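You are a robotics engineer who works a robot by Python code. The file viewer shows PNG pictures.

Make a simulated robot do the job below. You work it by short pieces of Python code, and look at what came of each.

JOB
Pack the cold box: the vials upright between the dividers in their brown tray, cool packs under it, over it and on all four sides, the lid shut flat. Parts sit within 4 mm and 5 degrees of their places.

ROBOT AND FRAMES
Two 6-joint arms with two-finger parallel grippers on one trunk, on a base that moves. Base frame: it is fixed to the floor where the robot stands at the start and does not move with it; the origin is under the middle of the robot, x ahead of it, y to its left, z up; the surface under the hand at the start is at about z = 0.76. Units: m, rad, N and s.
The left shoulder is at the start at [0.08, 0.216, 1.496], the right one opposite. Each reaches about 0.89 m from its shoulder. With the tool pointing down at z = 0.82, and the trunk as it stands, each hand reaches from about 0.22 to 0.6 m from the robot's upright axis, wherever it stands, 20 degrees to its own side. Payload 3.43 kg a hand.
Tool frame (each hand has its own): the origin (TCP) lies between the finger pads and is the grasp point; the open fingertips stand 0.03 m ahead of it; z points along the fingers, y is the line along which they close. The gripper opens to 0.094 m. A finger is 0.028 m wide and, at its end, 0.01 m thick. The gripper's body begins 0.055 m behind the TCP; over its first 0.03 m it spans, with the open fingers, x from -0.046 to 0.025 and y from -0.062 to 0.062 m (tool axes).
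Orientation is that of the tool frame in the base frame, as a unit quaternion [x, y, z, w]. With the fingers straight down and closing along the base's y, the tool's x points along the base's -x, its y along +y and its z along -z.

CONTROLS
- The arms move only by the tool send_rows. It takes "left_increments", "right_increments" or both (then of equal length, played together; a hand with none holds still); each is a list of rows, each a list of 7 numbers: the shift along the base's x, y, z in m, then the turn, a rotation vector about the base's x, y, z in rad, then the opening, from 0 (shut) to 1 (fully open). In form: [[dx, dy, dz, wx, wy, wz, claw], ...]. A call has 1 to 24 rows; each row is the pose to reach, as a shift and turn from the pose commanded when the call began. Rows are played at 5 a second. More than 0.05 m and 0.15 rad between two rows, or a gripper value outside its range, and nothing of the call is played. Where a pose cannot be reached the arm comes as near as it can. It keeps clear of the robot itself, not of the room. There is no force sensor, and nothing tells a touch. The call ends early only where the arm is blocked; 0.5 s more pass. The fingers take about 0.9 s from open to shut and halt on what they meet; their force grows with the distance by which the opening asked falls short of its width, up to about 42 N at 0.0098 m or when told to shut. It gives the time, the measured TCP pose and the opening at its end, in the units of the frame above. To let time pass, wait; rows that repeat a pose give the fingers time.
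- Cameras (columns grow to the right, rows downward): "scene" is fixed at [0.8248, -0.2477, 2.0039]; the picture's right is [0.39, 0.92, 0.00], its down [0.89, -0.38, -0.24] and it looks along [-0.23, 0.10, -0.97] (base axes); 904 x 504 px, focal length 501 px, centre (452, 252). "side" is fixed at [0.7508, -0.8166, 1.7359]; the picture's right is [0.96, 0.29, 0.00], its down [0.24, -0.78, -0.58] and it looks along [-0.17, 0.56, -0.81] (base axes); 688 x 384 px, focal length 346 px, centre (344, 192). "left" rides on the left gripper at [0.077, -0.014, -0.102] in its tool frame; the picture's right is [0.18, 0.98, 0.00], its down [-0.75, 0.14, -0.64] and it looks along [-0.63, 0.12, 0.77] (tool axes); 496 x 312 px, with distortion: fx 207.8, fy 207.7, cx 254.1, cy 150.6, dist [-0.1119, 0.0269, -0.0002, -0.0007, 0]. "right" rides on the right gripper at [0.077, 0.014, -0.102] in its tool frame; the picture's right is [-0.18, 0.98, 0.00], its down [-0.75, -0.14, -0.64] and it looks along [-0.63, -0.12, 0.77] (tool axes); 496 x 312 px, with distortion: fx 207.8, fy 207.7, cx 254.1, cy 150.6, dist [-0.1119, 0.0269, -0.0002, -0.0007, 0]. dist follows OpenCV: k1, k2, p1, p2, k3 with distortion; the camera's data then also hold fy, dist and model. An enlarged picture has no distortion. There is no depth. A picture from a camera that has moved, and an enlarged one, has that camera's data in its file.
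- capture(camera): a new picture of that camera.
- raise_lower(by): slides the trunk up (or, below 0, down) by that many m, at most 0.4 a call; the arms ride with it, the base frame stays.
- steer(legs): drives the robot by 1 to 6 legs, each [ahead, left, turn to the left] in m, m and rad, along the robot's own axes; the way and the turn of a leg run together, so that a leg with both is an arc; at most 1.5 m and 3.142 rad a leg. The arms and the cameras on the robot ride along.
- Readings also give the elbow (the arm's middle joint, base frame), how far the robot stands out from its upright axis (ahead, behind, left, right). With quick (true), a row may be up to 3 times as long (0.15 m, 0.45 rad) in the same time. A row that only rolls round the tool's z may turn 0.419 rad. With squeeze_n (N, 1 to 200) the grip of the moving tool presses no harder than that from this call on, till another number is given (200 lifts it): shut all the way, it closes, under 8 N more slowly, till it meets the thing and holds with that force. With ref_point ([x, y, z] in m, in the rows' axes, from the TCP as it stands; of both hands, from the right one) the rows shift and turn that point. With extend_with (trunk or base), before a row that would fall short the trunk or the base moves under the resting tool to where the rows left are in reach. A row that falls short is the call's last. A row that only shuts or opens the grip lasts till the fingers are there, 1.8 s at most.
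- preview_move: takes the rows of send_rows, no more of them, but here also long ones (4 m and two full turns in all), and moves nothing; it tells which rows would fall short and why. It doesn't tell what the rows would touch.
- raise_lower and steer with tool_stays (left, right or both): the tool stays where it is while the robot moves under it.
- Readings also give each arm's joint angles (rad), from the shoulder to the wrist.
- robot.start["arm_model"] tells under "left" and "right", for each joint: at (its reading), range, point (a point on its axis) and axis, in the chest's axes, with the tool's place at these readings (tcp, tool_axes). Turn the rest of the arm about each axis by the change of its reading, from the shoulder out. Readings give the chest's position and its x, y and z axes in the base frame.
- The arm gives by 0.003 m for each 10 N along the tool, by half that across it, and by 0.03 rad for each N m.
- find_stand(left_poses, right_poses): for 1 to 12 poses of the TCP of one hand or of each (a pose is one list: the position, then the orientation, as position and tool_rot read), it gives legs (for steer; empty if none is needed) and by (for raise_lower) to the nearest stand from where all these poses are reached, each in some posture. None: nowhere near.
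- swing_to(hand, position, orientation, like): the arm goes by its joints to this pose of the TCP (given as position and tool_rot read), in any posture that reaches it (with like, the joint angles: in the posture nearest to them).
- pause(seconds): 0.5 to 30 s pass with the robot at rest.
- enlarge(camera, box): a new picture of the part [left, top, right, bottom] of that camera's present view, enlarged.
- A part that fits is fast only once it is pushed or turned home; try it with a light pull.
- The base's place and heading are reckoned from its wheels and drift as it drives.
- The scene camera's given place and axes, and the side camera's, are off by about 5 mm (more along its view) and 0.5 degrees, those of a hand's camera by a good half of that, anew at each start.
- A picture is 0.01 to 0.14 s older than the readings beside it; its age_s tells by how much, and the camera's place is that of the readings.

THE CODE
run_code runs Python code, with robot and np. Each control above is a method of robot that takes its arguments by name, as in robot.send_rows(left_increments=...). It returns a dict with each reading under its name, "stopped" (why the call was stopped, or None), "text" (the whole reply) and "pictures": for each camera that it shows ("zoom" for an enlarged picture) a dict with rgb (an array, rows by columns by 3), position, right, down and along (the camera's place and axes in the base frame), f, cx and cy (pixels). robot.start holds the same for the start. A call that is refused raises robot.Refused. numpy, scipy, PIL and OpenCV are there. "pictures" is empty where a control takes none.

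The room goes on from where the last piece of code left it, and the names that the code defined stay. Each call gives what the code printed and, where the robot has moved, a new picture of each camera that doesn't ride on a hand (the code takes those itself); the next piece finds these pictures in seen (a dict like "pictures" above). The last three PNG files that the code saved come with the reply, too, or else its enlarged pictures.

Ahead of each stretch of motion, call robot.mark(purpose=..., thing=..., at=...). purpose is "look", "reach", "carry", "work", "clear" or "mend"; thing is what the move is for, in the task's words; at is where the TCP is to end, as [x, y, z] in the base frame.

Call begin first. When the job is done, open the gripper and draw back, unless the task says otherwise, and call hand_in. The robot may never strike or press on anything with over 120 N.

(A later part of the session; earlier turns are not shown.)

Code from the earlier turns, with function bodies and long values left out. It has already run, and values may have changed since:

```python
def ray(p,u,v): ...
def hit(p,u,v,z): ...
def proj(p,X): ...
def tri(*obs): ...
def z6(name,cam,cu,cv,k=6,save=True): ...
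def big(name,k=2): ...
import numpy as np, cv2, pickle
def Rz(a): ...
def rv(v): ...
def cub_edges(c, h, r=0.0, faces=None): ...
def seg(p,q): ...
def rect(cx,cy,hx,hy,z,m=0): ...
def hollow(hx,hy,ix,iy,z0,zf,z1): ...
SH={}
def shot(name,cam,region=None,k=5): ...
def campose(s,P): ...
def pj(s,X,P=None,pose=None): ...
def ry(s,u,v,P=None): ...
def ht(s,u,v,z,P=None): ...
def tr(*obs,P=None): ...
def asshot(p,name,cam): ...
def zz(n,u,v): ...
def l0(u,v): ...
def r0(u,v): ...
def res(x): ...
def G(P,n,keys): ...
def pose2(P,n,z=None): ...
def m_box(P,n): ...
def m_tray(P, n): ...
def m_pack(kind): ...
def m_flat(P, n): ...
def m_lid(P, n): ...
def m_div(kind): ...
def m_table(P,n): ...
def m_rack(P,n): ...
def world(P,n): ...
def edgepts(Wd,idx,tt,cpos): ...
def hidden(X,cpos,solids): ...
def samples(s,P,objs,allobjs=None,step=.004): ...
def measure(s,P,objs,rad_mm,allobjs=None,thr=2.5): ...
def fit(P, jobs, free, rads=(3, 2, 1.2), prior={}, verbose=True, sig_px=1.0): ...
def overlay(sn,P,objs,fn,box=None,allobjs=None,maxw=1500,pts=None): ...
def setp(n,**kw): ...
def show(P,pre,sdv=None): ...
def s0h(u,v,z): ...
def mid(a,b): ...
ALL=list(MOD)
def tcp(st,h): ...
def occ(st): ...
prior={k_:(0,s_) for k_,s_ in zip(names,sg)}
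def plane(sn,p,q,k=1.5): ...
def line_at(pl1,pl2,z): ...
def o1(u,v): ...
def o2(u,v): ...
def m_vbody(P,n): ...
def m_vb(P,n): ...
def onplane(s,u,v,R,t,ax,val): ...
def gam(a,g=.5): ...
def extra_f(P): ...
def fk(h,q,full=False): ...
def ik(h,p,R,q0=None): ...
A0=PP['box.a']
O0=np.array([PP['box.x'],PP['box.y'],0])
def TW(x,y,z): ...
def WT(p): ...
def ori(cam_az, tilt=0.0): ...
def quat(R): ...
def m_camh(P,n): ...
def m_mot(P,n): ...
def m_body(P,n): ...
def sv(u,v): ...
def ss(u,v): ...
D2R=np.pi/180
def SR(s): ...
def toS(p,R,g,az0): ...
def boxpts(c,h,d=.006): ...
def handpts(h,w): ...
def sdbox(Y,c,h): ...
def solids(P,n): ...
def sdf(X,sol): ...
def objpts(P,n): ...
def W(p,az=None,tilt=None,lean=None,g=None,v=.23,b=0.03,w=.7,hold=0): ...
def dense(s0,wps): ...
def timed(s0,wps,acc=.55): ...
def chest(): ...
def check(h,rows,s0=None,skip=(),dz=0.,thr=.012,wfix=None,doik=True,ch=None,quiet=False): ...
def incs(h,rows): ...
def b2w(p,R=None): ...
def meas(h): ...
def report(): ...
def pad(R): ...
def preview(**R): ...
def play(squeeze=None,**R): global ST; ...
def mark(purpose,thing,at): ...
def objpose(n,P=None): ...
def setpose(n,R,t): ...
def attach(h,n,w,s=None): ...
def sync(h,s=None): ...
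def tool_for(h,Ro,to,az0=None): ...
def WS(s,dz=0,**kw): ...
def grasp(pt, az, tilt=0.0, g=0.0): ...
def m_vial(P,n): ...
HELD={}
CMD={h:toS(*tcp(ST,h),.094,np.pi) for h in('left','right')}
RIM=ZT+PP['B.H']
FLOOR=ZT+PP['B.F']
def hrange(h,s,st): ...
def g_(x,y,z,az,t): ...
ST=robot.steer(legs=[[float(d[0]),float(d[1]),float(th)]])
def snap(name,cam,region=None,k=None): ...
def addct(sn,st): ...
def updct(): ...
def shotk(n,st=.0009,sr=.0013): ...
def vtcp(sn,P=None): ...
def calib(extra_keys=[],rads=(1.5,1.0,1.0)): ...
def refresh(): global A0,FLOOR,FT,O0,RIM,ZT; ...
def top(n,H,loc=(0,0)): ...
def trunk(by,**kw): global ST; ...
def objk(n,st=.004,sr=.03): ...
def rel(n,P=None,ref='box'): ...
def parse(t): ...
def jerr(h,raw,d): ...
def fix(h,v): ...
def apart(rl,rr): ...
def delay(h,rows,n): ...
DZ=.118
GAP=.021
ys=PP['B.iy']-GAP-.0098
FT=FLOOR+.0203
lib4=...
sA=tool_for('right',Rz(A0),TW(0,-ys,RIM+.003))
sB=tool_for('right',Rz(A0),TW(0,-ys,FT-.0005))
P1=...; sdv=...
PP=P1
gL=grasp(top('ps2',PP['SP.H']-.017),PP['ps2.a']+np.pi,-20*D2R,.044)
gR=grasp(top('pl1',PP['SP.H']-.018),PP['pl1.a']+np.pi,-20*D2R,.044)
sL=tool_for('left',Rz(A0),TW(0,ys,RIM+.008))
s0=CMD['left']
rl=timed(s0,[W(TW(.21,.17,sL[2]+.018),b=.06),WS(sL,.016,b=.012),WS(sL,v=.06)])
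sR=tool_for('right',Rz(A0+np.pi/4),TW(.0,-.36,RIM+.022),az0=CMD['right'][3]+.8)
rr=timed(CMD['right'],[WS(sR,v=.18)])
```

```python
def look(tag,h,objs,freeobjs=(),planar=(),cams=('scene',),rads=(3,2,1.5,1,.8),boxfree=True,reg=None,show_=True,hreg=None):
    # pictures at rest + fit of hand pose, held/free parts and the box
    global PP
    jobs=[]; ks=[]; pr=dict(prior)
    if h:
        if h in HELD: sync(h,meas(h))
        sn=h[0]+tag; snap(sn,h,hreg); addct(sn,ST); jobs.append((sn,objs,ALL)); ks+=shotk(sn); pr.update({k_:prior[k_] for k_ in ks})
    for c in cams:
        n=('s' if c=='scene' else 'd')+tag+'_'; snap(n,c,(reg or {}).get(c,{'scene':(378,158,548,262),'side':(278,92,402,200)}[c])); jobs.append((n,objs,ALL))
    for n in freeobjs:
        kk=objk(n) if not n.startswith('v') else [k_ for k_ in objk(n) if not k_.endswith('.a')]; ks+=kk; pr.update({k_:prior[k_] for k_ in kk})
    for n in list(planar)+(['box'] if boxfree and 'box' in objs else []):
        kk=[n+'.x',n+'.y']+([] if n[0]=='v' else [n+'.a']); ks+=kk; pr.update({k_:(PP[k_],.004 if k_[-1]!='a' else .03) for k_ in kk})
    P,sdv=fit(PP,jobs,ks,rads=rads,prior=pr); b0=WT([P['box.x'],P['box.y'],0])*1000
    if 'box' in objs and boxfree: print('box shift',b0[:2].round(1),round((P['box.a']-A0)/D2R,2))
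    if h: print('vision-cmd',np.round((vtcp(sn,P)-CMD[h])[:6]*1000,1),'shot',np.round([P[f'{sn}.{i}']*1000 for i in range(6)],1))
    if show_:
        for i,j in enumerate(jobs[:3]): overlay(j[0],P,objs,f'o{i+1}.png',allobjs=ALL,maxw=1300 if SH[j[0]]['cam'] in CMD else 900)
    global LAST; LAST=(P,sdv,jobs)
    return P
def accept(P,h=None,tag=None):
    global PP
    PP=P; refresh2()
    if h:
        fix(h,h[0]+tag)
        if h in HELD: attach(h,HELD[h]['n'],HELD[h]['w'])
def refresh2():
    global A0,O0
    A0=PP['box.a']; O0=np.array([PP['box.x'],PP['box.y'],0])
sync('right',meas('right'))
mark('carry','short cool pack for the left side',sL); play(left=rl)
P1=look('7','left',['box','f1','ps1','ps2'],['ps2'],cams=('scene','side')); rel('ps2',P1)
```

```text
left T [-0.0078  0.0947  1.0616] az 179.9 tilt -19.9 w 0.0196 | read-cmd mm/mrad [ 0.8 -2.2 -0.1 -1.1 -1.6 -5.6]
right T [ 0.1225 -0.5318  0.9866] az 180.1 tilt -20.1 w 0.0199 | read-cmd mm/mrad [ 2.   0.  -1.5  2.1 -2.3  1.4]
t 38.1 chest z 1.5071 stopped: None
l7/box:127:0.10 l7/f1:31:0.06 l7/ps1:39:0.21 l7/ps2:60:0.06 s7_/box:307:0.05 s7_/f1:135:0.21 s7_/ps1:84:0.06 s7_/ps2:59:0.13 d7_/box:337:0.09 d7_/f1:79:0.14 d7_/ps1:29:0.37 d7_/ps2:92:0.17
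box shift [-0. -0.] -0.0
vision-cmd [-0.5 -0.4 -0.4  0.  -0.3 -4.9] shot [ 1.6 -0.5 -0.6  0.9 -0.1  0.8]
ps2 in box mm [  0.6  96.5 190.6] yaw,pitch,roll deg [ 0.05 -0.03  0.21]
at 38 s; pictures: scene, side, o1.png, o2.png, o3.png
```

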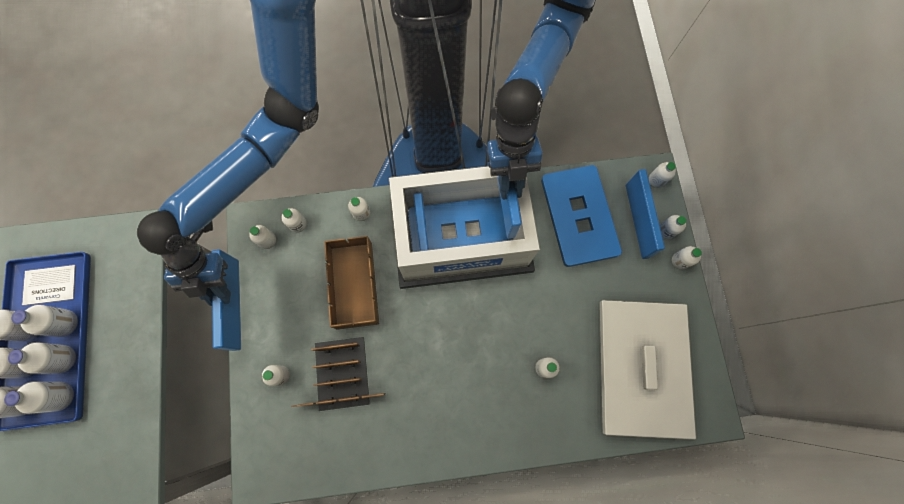

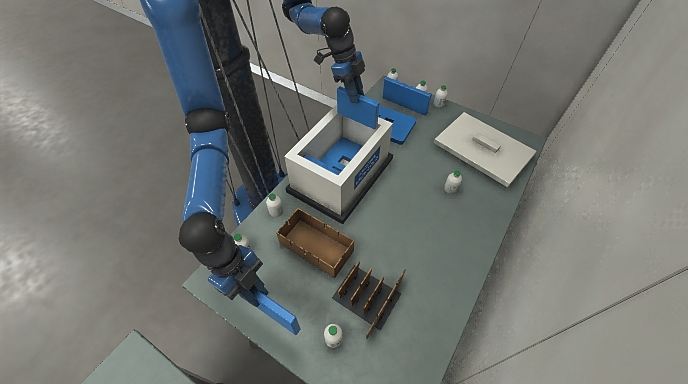

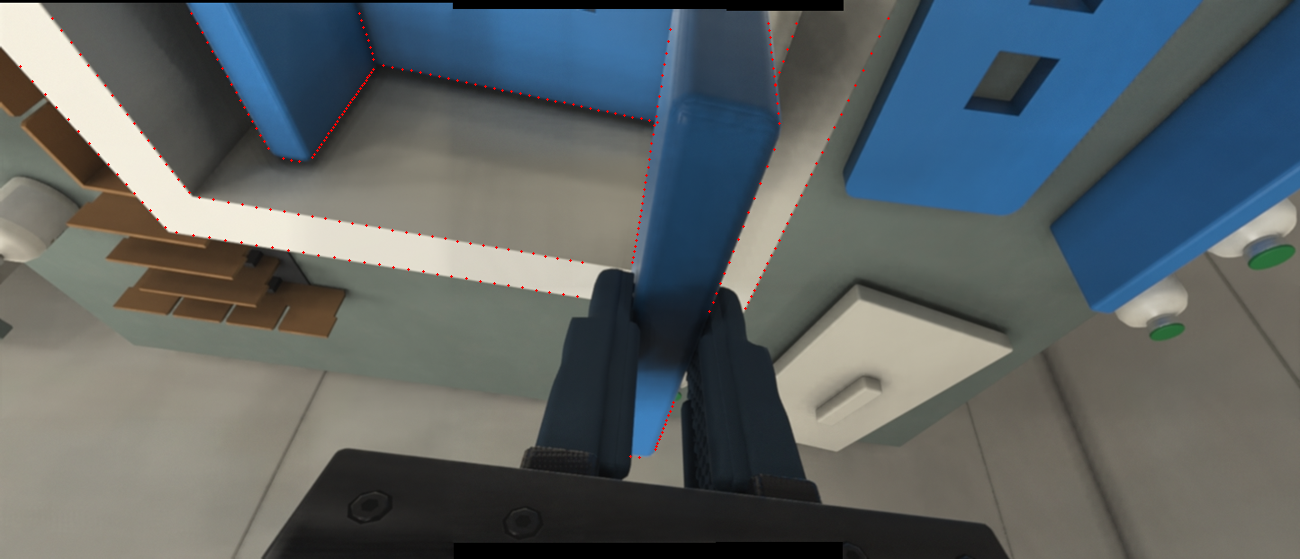

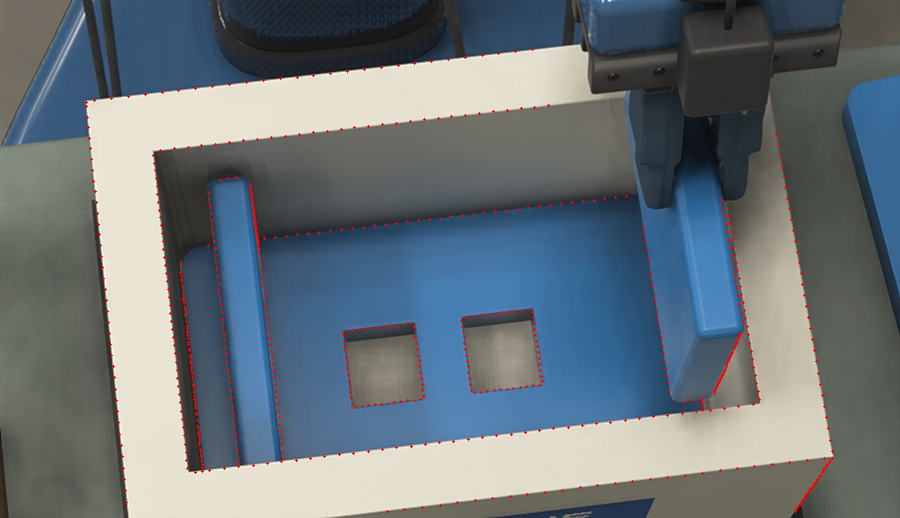

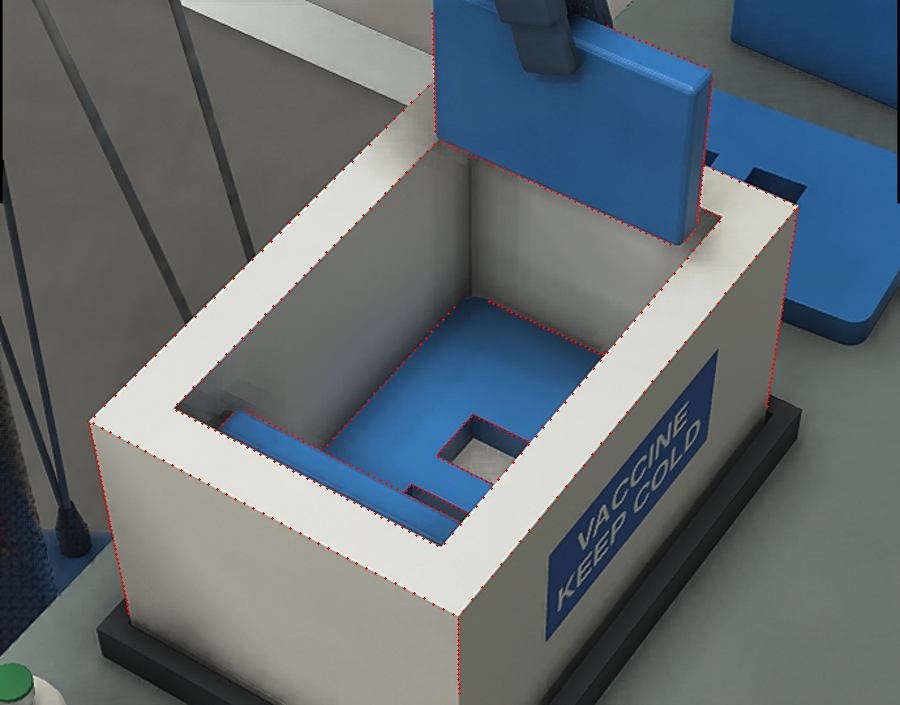

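```python
accept(P1,'left','7')
sA=tool_for('left',Rz(A0),TW(-.0005,ys,RIM+.003)); sB=tool_for('left',Rz(A0),TW(-.001,ys,FT-.0005))
rl=timed(CMD['left'],[WS(sA,v=.03,b=.002),WS(sA,-.012,v=.05,b=.002),WS(sB,.012,v=.13,b=.002),WS(sB,v=.03,hold=1),W(None,g=.0265)])
check('left',rl,thr=.01)
mark('carry','short cool pack for the left side',sB); play(left=rl)
sync('left',meas('left')); HELD.pop('left'); rel('ps2'); setpose('ps2',Rz(A0),TW(0,.0965,FT))
s0=CMD['left']; TL=5*D2R
def gp(x,y,z,az=180,tl=5): return grasp(TW(x,y,z),A0+az*D2R,tl*D2R)
wp=[W(s0[:3]+[0,0,.02],v=.08,b=.002),W(s0[:3]+[0,0,.042],b=.012,v=.12),WS(gp(0,.015,FT+.125,tl=-6),g=.06,b=.015),WS(gp(0,.012,FT+.075,tl=3),g=.094,b=.01),WS(gp(0,.012,FT+.008),v=.15,b=.008)]
rl=timed(s0,wp); check('left',rl,thr=.012); print(preview(left=rl))
```

```text
left: 10 rows; held-box 1.6@7, fing-box 2.1@9, held-f1 -0.7@8, tip-box 7.5@9
   ik err 0.0@7 ext 0.326..0.442 q6 min -1.670@0 q7 0.49..0.57 q5 -0.18..-0.17 q1 -0.53..-0.53 q2 -0.44
left T [-0.0111  0.0967  0.9177] az 180.2 tilt -19.8 w 0.0264 | read-cmd mm/mrad [-0.1 -0.2 -1.   2.  -1.   4.5]
right T [ 0.1226 -0.5316  0.9866] az 180.1 tilt -20.1 w 0.0199 | read-cmd mm/mrad [ 2.1  0.2 -1.5  2.1 -2.3  1.4]
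t 40.8 chest z 1.5071 stopped: None
ps2 in box mm [-0.9 96.2 47. ] yaw,pitch,roll deg [ 0.03 -0.06 -0.24]
left: 9 rows; tip-box 7.5@0, tip-ps2 3.0@0, fing-box 2.1@0, fing-ps2 6.5@0, tip-f1 6.6@8, cam-box 7.6@8
   ik err 0.0@8 ext 0.413..0.563 q6 min -1.667@4 q7 0.56..0.65 q5 -0.18..0.05 q1 -0.66..-0.53 q2 -0.44
every row is in reach
at 41 s; pictures: scene, side
```

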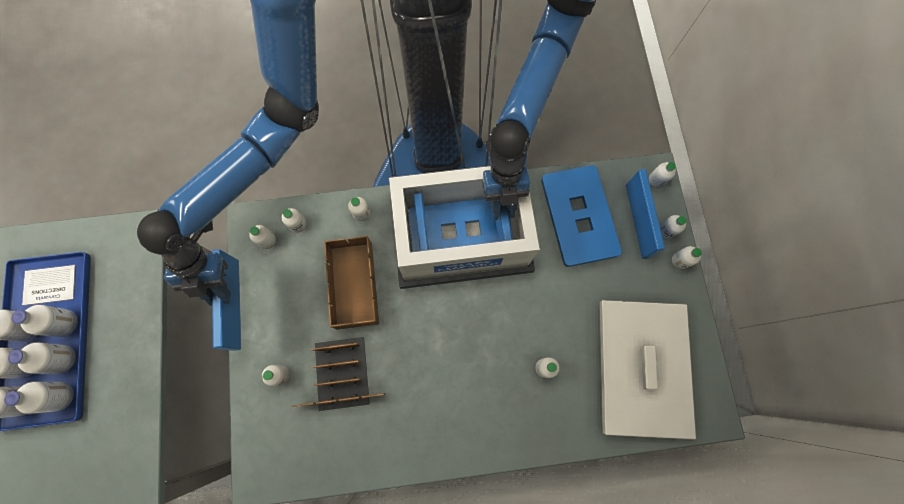

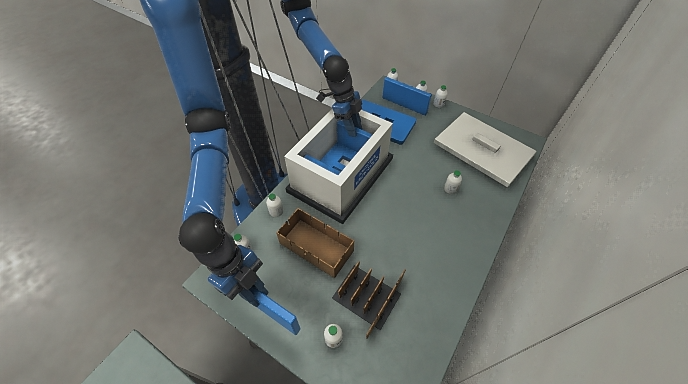

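```python
wp=[W(s0[:3]+[0,0,.02],v=.07,b=.002),W(s0[:3]+[0,0,.05],b=.012,v=.09),WS(gp(0,.012,FT+.128,tl=-6),g=.06,b=.015,v=.16),WS(gp(0,.010,FT+.075,tl=4),g=.094,b=.01,v=.15),WS(gp(0,.010,FT+.009),v=.12,b=.008)]
rl=timed(s0,wp); check('left',rl,thr=.012)
wp+=[WS(gp(0,.048,FT+.009),v=.025)]
rl=timed(s0,wp); print(len(rl),preview(left=rl))
mark('work','short cool pack, pushed to the left wall',rl[-1]); play(left=rl)
setpose('ps2',Rz(A0),TW(0,.1175,FT))
P1=look('8','left',['box','f1','ps1','ps2'],['ps2'],cams=('scene','side')); rel('ps2',P1)
```

```text
left: 11 rows; tip-box 7.5@0, tip-ps2 3.0@0, fing-box 2.1@0, fing-ps2 6.4@0, tip-f1 7.6@10, cam-box 8.6@10
   ik err 0.0@10 ext 0.406..0.563 q6 min -1.679@5 q7 0.55..0.67 q5 -0.18..0.05 q1 -0.67..-0.53 q2 -0.44
18 every row is in reach
left T [0.0017 0.0463 0.8462] az 180.1 tilt 5.2 w 0.0933 | read-cmd mm/mrad [-1.4 -1.4 -0.4  1.8  3.6  0.6]
right T [ 0.1221 -0.5339  0.9855] az 180.1 tilt -20.1 w 0.0199 | read-cmd mm/mrad [ 1.  -1.9 -2.6  1.7 -2.1 -0.6]
t 44.7 chest z 1.5081 stopped: None
l8/box:12:0.47 l8/f1:67:0.11 l8/ps1:27:0.05 l8/ps2:43:0.03 s8_/box:286:0.05 s8_/f1:75:0.20 s8_/ps1:84:0.08 s8_/ps2:13:0.11 d8_/box:326:0.08 d8_/f1:34:0.08 d8_/ps1:31:0.46 d8_/ps2:8:0.32
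box shift [-0.  0.] 0.01
vision-cmd [-1.  -2.2 -0.6  4.5  2.9 -1.2] shot [-0.7 -1.2  0.2  0.1 -0.4  0.3]
ps2 in box mm [ -2.1 117.9  47.3] yaw,pitch,roll deg [-0.23  0.04  0.04]
at 45 s; pictures: scene, side, o1.png, o2.png, o3.png
```

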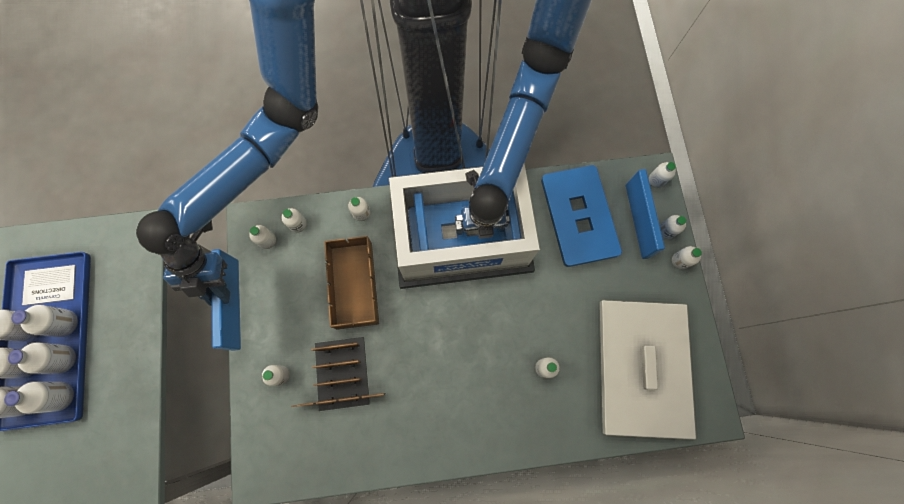

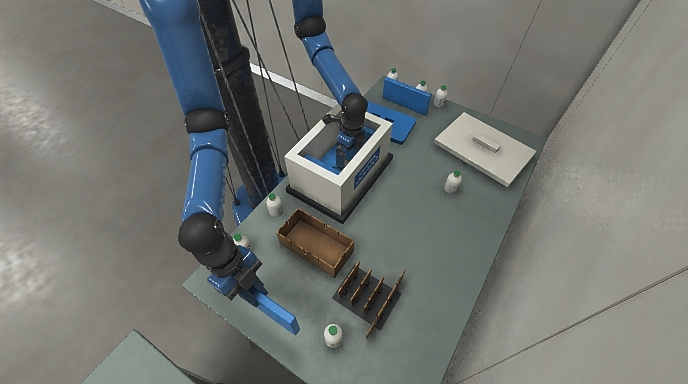

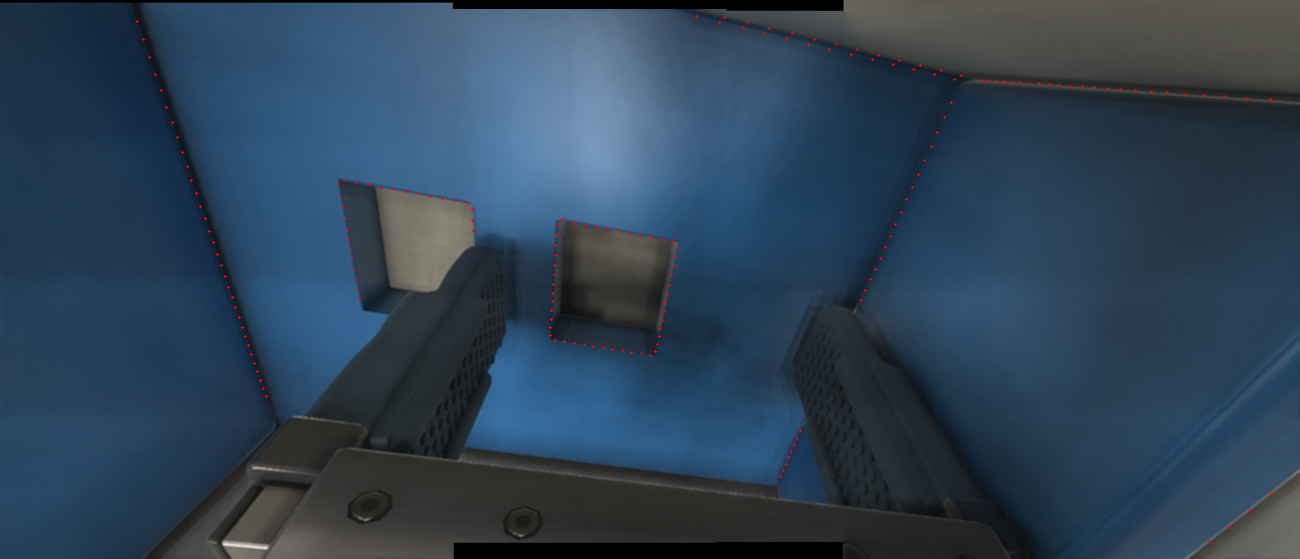

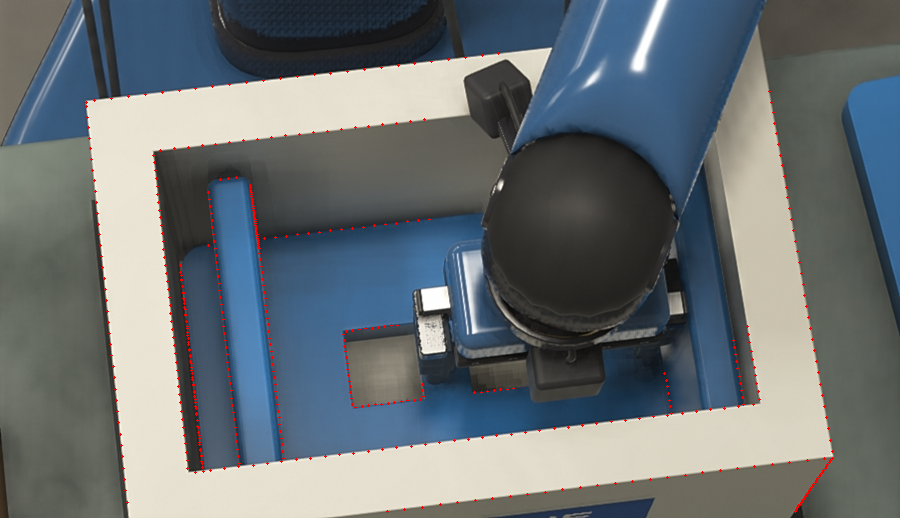

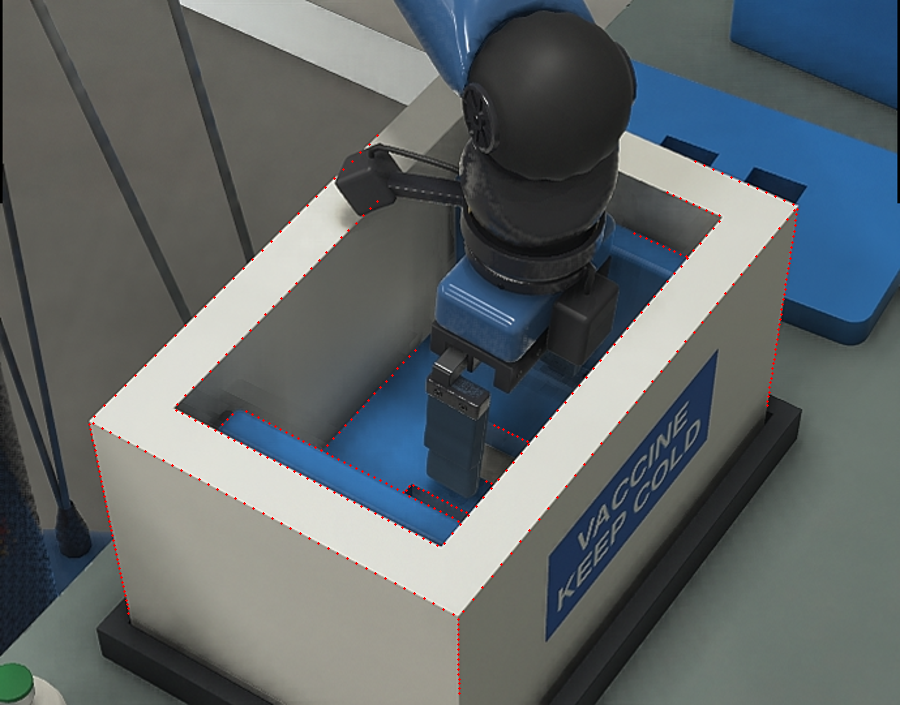

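```python
PP=P1; refresh2(); setpose('ps2',Rz(A0-.003),TW(-.002,.1179,FT))
rl=timed(CMD['left'],[WS(gp(0,-.018,FT+.009),v=.13,b=.002),WS(gp(0,-.048,FT+.009),v=.025)])
mark('work','short cool pack, pushed to the right wall',rl[-1]); play(left=rl)
setpose('ps1',Rz(A0),TW(0,-.1175,FT))
P1=look('9','left',['box','f1','ps1','ps2'],['ps1'],planar=['ps2'],cams=('scene','side')); rel('ps1',P1); rel('ps2',P1)
```

```text
left T [ 0.004  -0.0465  0.8453] az 180.1 tilt 5.2 w 0.0933 | read-cmd mm/mrad [ 1.8  1.1 -1.3  1.6  3.3  2.6]
right T [ 0.1229 -0.531   0.986 ] az 180.1 tilt -20.1 w 0.0199 | read-cmd mm/mrad [ 2.6  0.7 -2.1  2.1 -2.3  1.4]
t 47.2 chest z 1.5073 stopped: None
l9/box:24:0.16 l9/f1:106:0.15 l9/ps1:19:0.04 l9/ps2:30:0.19 s9_/box:274:0.04 s9_/f1:25:0.21 s9_/ps1:58:0.07 s9_/ps2:86:0.04 d9_/box:314:0.09 d9_/f1:8:0.23 d9_/ps2:21:0.40
box shift [-0.  0.] -0.01
vision-cmd [ 0.2  1.4 -2.   3.9  2.7  1.3] shot [-0.5 -0.   1.2 -0.2 -0.9 -0.4]
ps1 in box mm [   0.6 -117.    47.7] yaw,pitch,roll deg [ 0.01 -0.14  0.25]
ps2 in box mm [ -2.  117.4  48.5] yaw,pitch,roll deg [0.07 0.   0.  ]
at 47 s; pictures: scene, side, o1.png, o2.png, o3.png
```

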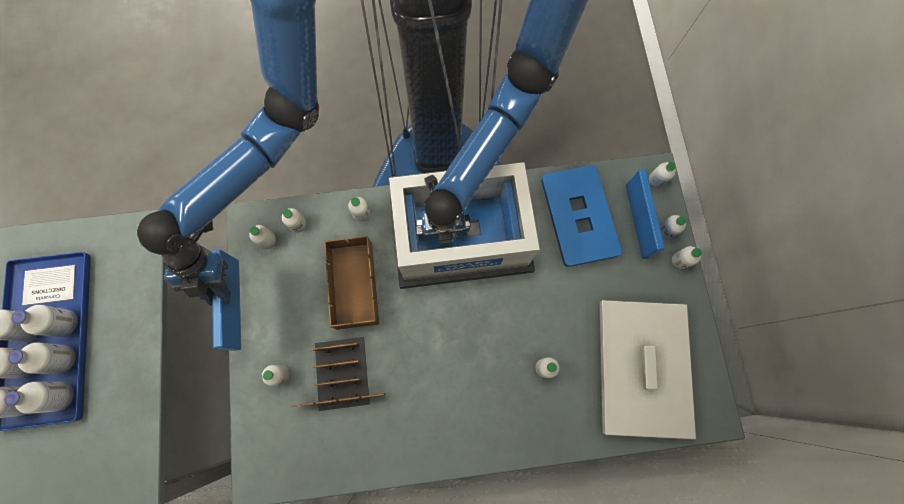

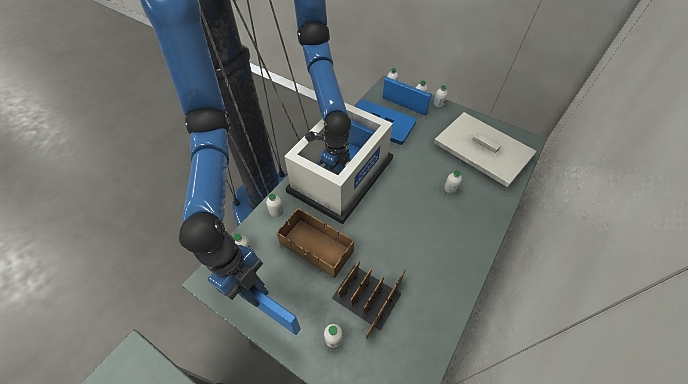

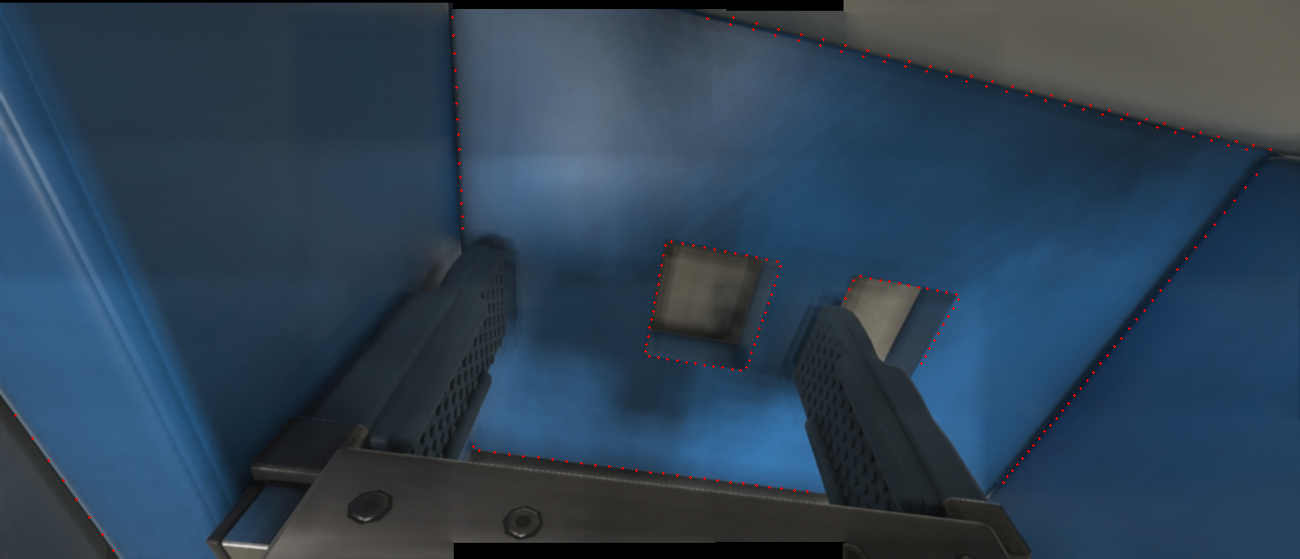

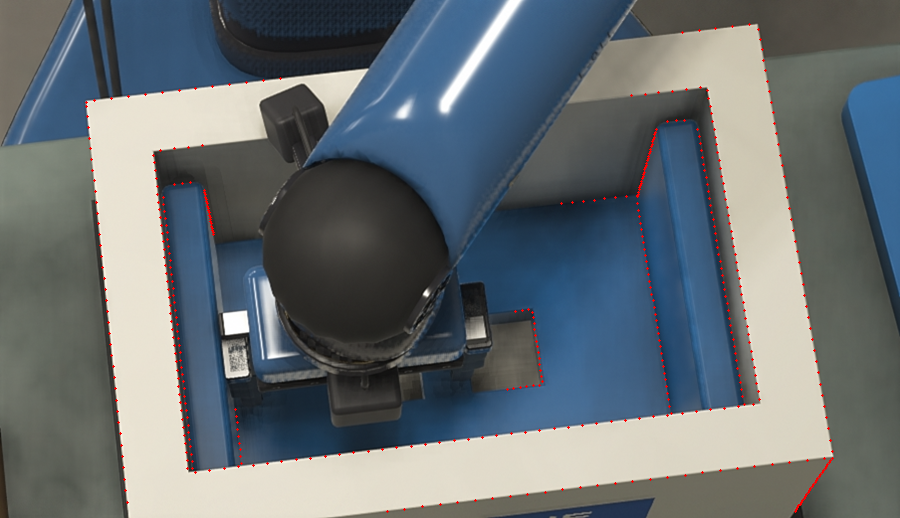

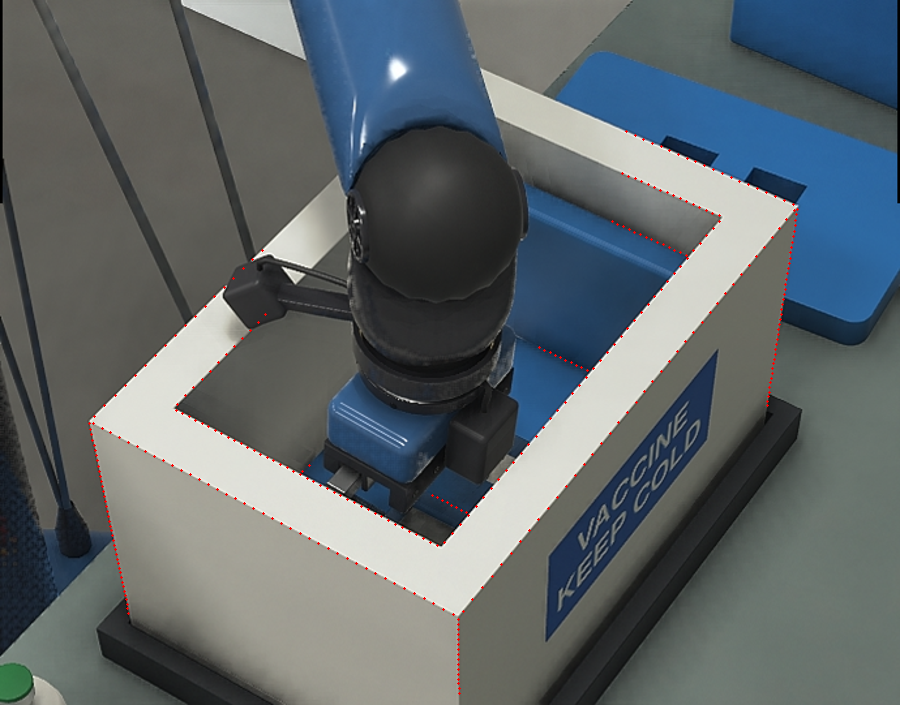

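```python
PP=P1; refresh2(); setpose('ps1',Rz(A0),TW(.0005,-.1172,FT))
gL=grasp(top('pl2',PP['SP.H']-.018),PP['pl2.a']+np.pi,-20*D2R,.044)
s0=CMD['left']
rl=timed(s0,[WS(gp(0,-.036,FT+.015),v=.08,b=.008),WS(gp(0,.01,RIM+.025,tl=0),g=.07,b=.04),W(gL[:3]+[0,0,.12],az=gL[3],tilt=gL[4],g=.044,b=.07),WS(gL,.045,v=.15)])
check('left',rl,thr=.015)
xl=PP['B.ix']-GAP-.0098
sR=tool_for('right',Rz(A0+np.pi/2),TW(-xl,0,RIM+.008),az0=A0+1.5*np.pi)
rr=timed(CMD['right'],[W(TW(.05,-.30,sR[2]+.02),az=A0+200*D2R,b=.08),WS(sR,.016,b=.012),WS(sR,v=.06)]); rr=delay('right',rr,3); check('right',rr,thr=.015); apart(rl,rr)
print(preview(left=rl,right=rr))
```

```text
left: 17 rows; tip-ps1 5.6@0, tip-f1 9.3@0, fing-ps1 -0.4@0, cam-box 10.3@0
   ik err 0.0@3 ext 0.382..0.577 q6 min -1.847@4 q7 -0.98..0.71 q5 -0.03..0.29 q1 -0.72..0.96 q2 -0.37
right: 20 rows; held-otherhand 2.4@18, tip-otherhand 2.1@18, fing-otherhand 2.4@19, body-otherhand 15.8@19
   ik err 0.0@4 ext 0.320..0.536 q6 min -1.846@17 q7 -0.83..-0.69 q5 0.24..0.28 q1 -0.65..0.78 q2 -0.34
hands apart min 0.310 @19
left hand would fall short: row 12, 13, 14, 15, 16, 17, 18, 19, 20 (row 12: the arm would meet the robot's body; short by 0.032 m and 0.017 rad; another posture of the arm reaches the last pose; with extend_with the robot looks for a place from which the rows are in reach)
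at 47 s; pictures: scene, side
```

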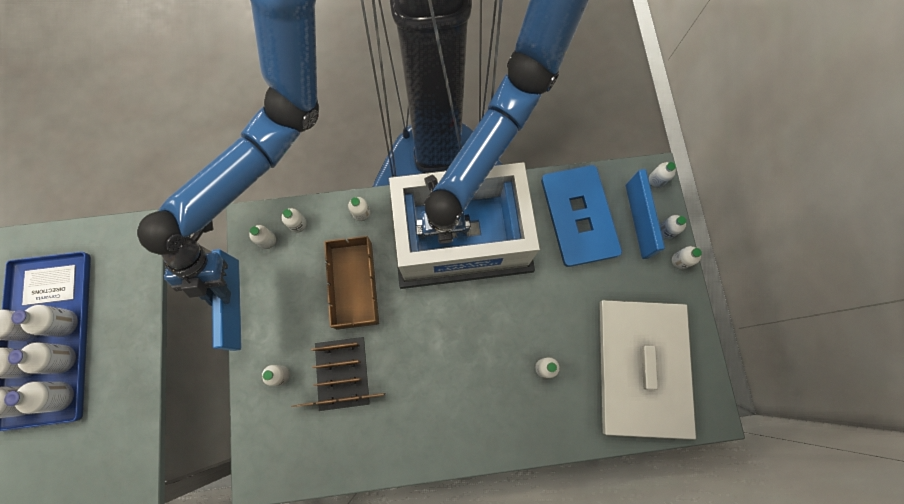

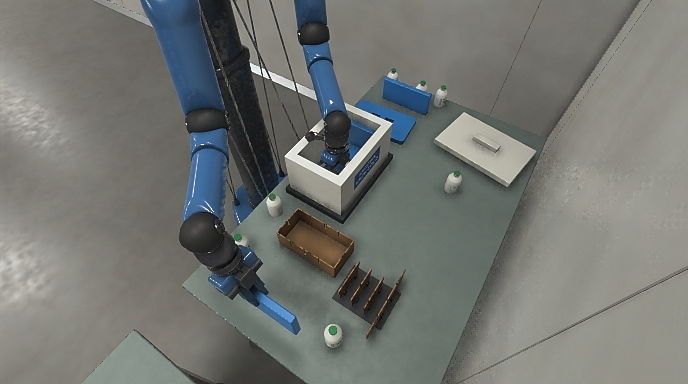

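```python
def elbows(h,rows):
    cp,Rc=chest(); q=None; out=[]
    for s in rows:
        q,e=ik(h,(s[:3]-cp)@Rc,Rc.T@SR(s),q); out.append(np.r_[fk(h,q,True)[2][3],q[[0,1,3]]])
    return np.array(out)
print(np.c_[np.arange(1,len(rl)+1),elbows('left',rl)][5:].round(3))
def probe(h,S):
    return robot.preview_move(**{h+'_increments':incs(h,S)})['text']
for n,s in [('pl2 grasp',gL),('pl2 hover',gL+[0,0,.045,0,0,0,0]),('pl2 up',gL+[0,0,.12,0,0,0,0]),('pl2 up2',gL+[0,0,.2,0,0,0,0]),('v6',gp(-.088,.539,.836,230,-20)),('v6up',gp(-.088,.539,.95,230,-20)),('v6up t0',gp(-.088,.539,.95,230,0)),('f2',gp(-.016,.314,.767,275,0)),('f2up',gp(-.016,.314,.95,275,0))]:
    S=np.array([gp(0,0,RIM+.03,tl=0),gp(.12,.25,RIM+.03,tl=-5),s]); print(n,elbows('left',S)[-1].round(3),probe('left',S)[:150])
for n,s in [('v3',gp(-.092,-.25,.836,180,-20)),('v3 t0',gp(-.092,-.25,.836,180,0)),('v3up',gp(-.092,-.25,.95,180,-20)),('v3up t0',gp(-.092,-.25,.95,180,0)),('v2',gp(-.082,-.416,.836,150,-20)),('v2 t0',gp(-.082,-.416,.836,150,0)),('v2up t0',gp(-.082,-.416,.95,150,0)),('v1',gp(-.048,-.496,.836,150,-20)),('v1 t0',gp(-.048,-.496,.95,150,0))]:
    S=np.array([gp(.08,-.25,RIM+.03,tl=-10),s]); print(n,elbows('right',S)[-1].round(3),probe('right',S)[:150])
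```

```text
[[ 6.     0.035  0.237 -0.361 -0.448 -0.239  2.094]
 [ 7.     0.009  0.237 -0.357 -0.289 -0.305  2.144]
 [ 8.    -0.01   0.225 -0.353 -0.102 -0.351  2.173]
 [ 9.    -0.017  0.206 -0.351  0.104 -0.371  2.182]
 [10.    -0.01   0.187 -0.352  0.313 -0.363  2.17 ]
 [11.     0.009  0.176 -0.355  0.508 -0.328  2.138]
 [12.     0.032  0.177 -0.359  0.678 -0.27   2.085]
 [13.     0.056  0.19  -0.362  0.818 -0.197  2.014]
 [14.     0.074  0.208 -0.364  0.917 -0.128  1.913]
 [15.     0.081  0.217 -0.364  0.956 -0.097  1.797]
 [16.     0.081  0.218 -0.364  0.957 -0.094  1.705]
 [17.     0.082  0.219 -0.364  0.957 -0.092  1.668]]
pl2 grasp [ 0.087  0.226 -0.364  0.956 -0.069  1.501] every row is in reach
pl2 hover [ 0.082  0.219 -0.364  0.957 -0.092  1.668] every row is in reach
pl2 up [ 0.082  0.219 -0.364  0.957 -0.09   1.901] every row is in reach
pl2 up2 [ 0.094  0.236 -0.363  0.957 -0.034  2.102] every row is in reach
v6 [ 0.077  0.208 -0.364  1.2   -0.125  1.538] every row is in reach
v6up [ 0.073  0.198 -0.364  1.2   -0.154  1.926] every row is in reach
v6up t0 [ 0.105  0.269 -0.359  1.132  0.061  1.742] every row is in reach
f2 [ 0.056  0.204 -0.363  0.463 -0.174  1.401] every row is in reach
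f2up [ 0.028  0.19  -0.36   0.463 -0.26   2.064] every row is in reach
v3 [-0.119 -0.172 -0.302  0.214 -0.693  1.898] every row is in reach
v3 t0 [-0.063 -0.201 -0.335  0.105 -0.506  1.87 ] every row is in reach
v3up [-0.149 -0.166 -0.279  0.214 -0.8    2.306] every row is in reach
v3up t0 [-0.079 -0.199 -0.327  0.105 -0.556  2.259] every row is in reach
v2 [ 0.007 -0.112 -0.342  0.961 -0.456  1.795] right hand would fall short: row 2 (row 2: the arm would meet the robot's body; short by 0.136 m and 0.279 rad; no clear posture reaches the last pose
v2 t0 [ 0.038 -0.171 -0.359  0.823 -0.27   1.713] right hand would fall short: row 2 (row 2: the arm would meet the robot's body; short by 0.083 m and 0.175 rad; no clear posture reaches the last pose
v2up t0 [ 0.033 -0.165 -0.358  0.823 -0.291  2.089] right hand would fall short: row 2 (row 2: the arm would meet the robot's body; short by 0.073 m and 0.175 rad; no clear posture reaches the last pose
v1 [ 0.055 -0.175 -0.361  1.029 -0.232  1.635] right hand would fall short: row 2 (row 2: the arm would meet the robot's body; short by 0.152 m and 0.279 rad; the last pose is in reach with the tru
v1 t0 [ 0.089 -0.228 -0.364  0.911 -0.06   1.877] every row is in reach
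at 47 s; pictures: scene, side
```

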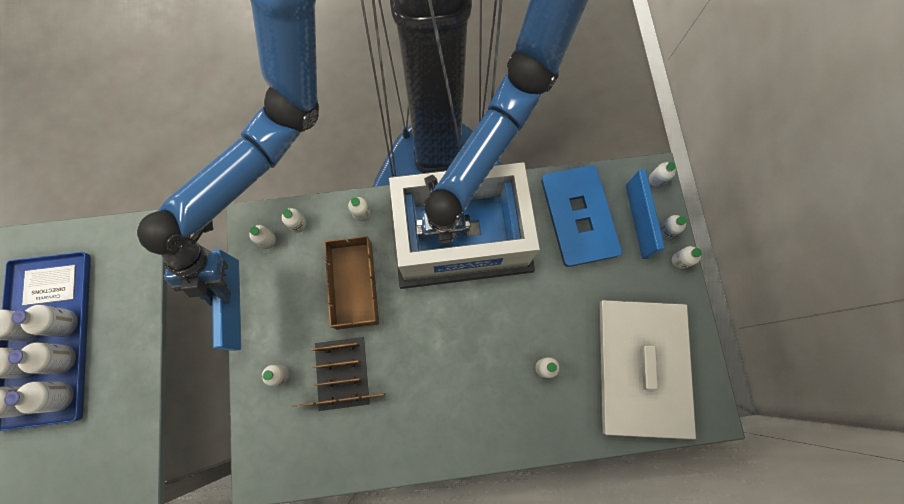

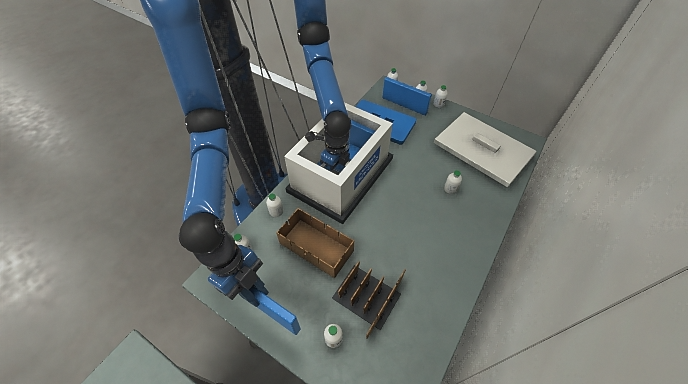

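```python
rl=timed(s0,[WS(gp(0,-.036,FT+.015),v=.08,b=.008),WS(gp(0.005,.01,RIM+.025,tl=0),g=.07,b=.04),W(TW(.05,.33,1.0),tilt=-10*D2R,b=.12),W(gL[:3]+[0,0,.1],az=gL[3],tilt=gL[4],g=.044,b=.06),WS(gL,.045,v=.15)])
check('left',rl,thr=.015); apart(rl,rr); pv=preview(left=rl,right=rr); print(pv); assert 'every row' in pv
mark('carry','long cool pack for the near side',sR); play(left=rl,right=rr)
P1=look('10','right',['box','f1','ps1','ps2','pl1'],['pl1'],planar=['ps1','ps2'],cams=('scene','side')); rel('pl1',P1); rel('ps1',P1); rel('ps2',P1)
```

```text
left: 17 rows; tip-ps1 5.5@0, tip-f1 9.3@0, fing-ps1 -0.5@0, cam-box 10.2@0
   ik err 0.0@16 ext 0.401..0.577 q6 min -1.855@4 q7 -0.98..0.71 q5 -0.02..0.29 q1 -0.72..0.96 q2 -0.25
hands apart min 0.310 @19
every row is in reach
left T [0.0077 0.4616 0.9148] az 180.0 tilt -19.5 w 0.0445 | read-cmd mm/mrad [ 0.7  0.6 -0.3 -2.1  9.2  6.7]
right T [-0.0457 -0.008   1.0556] az 269.4 tilt -19.8 w 0.0199 | read-cmd mm/mrad [ 1.1  1.2 -2.9 -5.7  0.4 -0. ]
t 51.7 chest z 1.5083 stopped: None
r10/box:129:0.09 r10/f1:40:0.12 r10/ps2:68:0.43 r10/pl1:59:0.06 s10_/box:269:0.03 s10_/f1:111:0.22 s10_/ps1:78:0.17 s10_/ps2:71:0.04 s10_/pl1:105:0.10 d10_/box:338:0.08 d10_/f1:68:0.09 d10_/ps2:71:0.22 d10_/pl1:102:0.14
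box shift [ 0.1 -0. ] 0.01
vision-cmd [-0.6  1.6 -3.1 -5.8  0.1 -1.2] shot [-0.6 -0.8 -0.6  0.4 -0.7 -0.3]
pl1 in box mm [-47.6   1.1 187.2] yaw,pitch,roll deg [89.53  0.2   0.1 ]
ps1 in box mm [   0.5 -117.6   48.5] yaw,pitch,roll deg [-0.14  0.    0.  ]
ps2 in box mm [ -2.2 117.4  48.5] yaw,pitch,roll deg [0.08 0.   0.  ]
at 52 s; pictures: scene, side, o1.png, o2.png, o3.png
```

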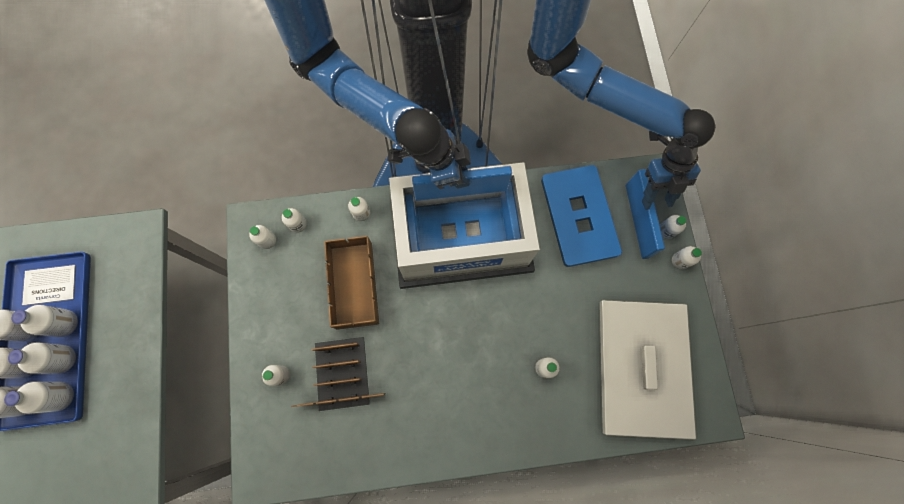

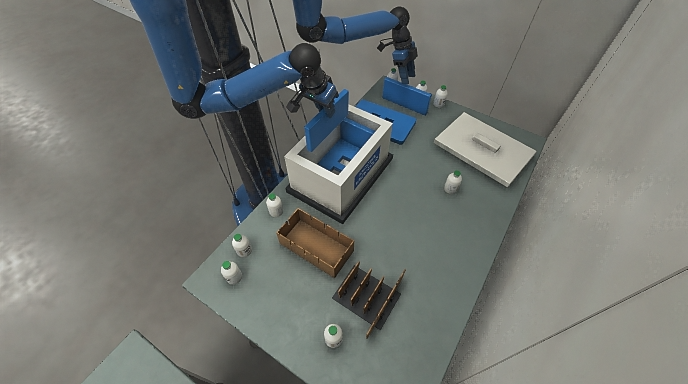

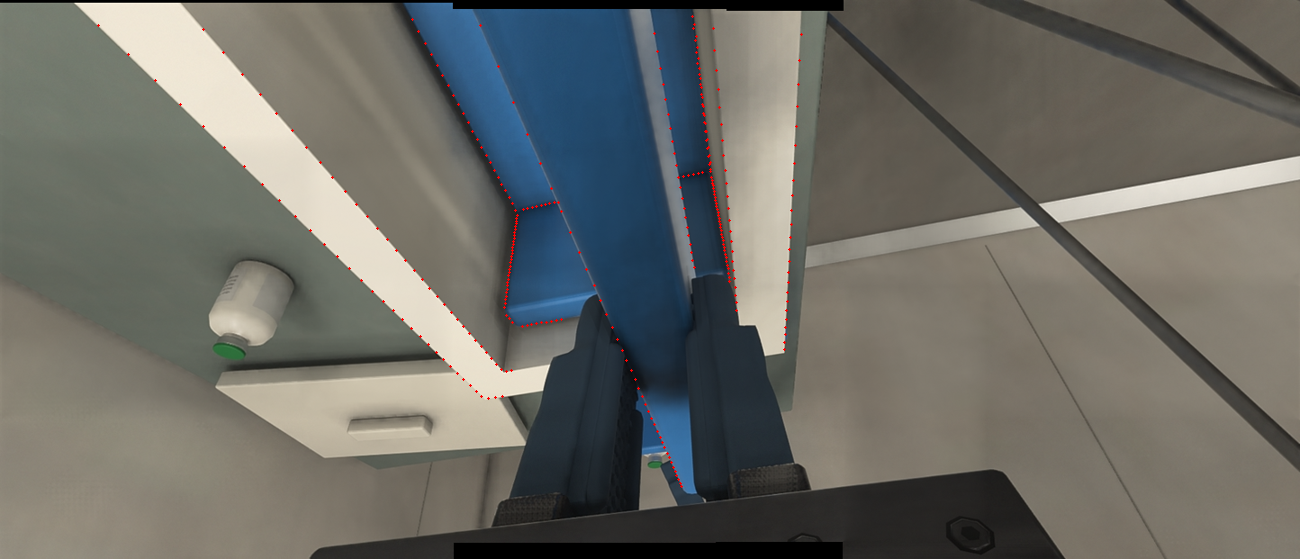

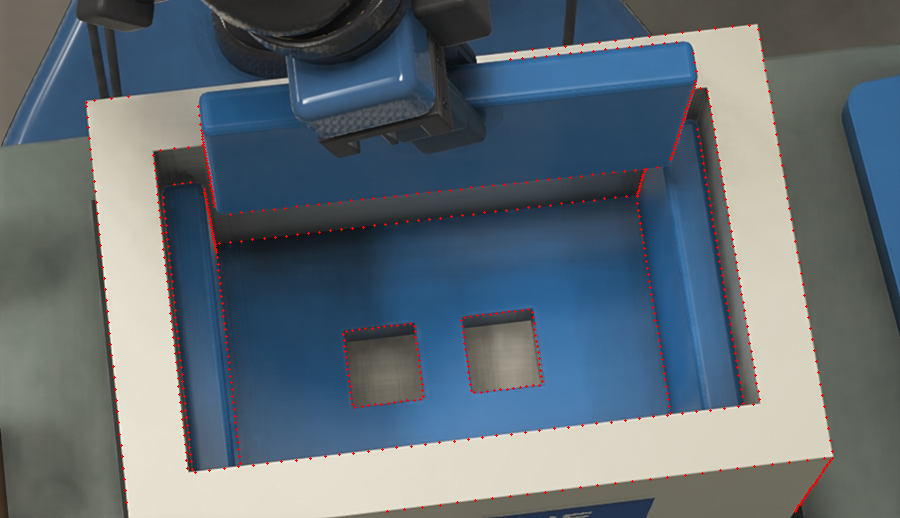

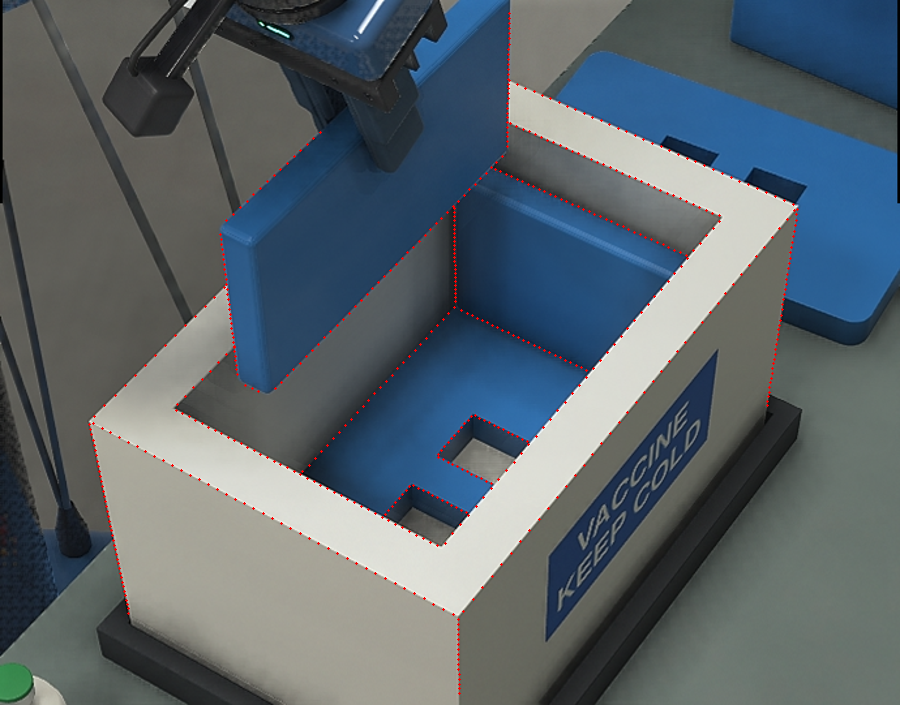

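```python
accept(P1,'right','10')
P1=look('10','left',['pl2','v7','v8','lid','f2'],cams=(),show_=True); accept(P1,'left','10')
sA=tool_for('right',Rz(A0+np.pi/2),TW(-xl+.0005,0,RIM-.004)); sB=tool_for('right',Rz(A0+np.pi/2),TW(-xl+.0005,0,FT-.0005))
rr=timed(CMD['right'],[WS(sA,v=.06,b=.002),WS(sA,-.04,v=.08,b=.002),WS(sB,.012,v=.13,b=.002),WS(sB,v=.03,hold=1),W(None,g=.0265)]); check('right',rr,thr=.01)
gL=grasp(top('pl2',PP['SP.H']-.018),PP['pl2.a']+np.pi,-20*D2R,.044)
rl=timed(CMD['left'],[WS(gL,v=.1,hold=1),W(None,g=0)]); check('left',rl[:-1]); rl=delay('left',rl,len(rr)-len(rl))
pv=preview(left=rl,right=rr); print(pv); assert 'every row' in pv
mark('carry','long cool pack for the near side',sB); play(left=rl,right=rr)
sync('right',meas('right')); HELD.pop('right'); rel('pl1'); attach('left','pl2',.0196,meas('left'))
```

```text
l10/pl2:85:0.16 l10/v7:14:0.42 l10/lid:49:0.27 l10/f2:42:0.13
vision-cmd [-0.2  1.6  0.2 -1.3  8.2  5.5] shot [ 1.1 -0.7  0.3  0.4  0.7  0.9]
right: 10 rows; held-ps1 4.2@2, held-ps2 4.0@8, fing-box 2.5@9, held-f1 -0.7@8, tip-box 8.0@9
   ik err 0.0@7 ext 0.372..0.475 q6 min -1.757@0 q7 -0.96..-0.84 q5 0.28..0.28 q1 -0.65..-0.64 q2 -0.27
left: 4 rows; tip-pl2 11.6@1
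   ik err 0.0@1 ext 0.521..0.550 q6 min -1.362@0 q7 -1.02..-0.99 q5 0.29..0.30 q1 0.96..0.96 q2 -0.08
every row is in reach
left T [0.008  0.4577 0.8716] az 180.3 tilt -20.1 w 0.0197 | read-cmd mm/mrad [-0.1 -3.3  1.5  4.5 -2.2  0.1]
right T [-0.0421 -0.0081  0.9185] az 269.9 tilt -20.3 w 0.0266 | read-cmd mm/mrad [ 3.   0.5  2.4 -0.2 -4.7 -0.4]
t 55.0 chest z 1.5077 stopped: None
pl1 in box mm [-42.1   1.8  50.4] yaw,pitch,roll deg [90.   -0.27  0.02]
at 55 s; pictures: scene, side, o1.png
```

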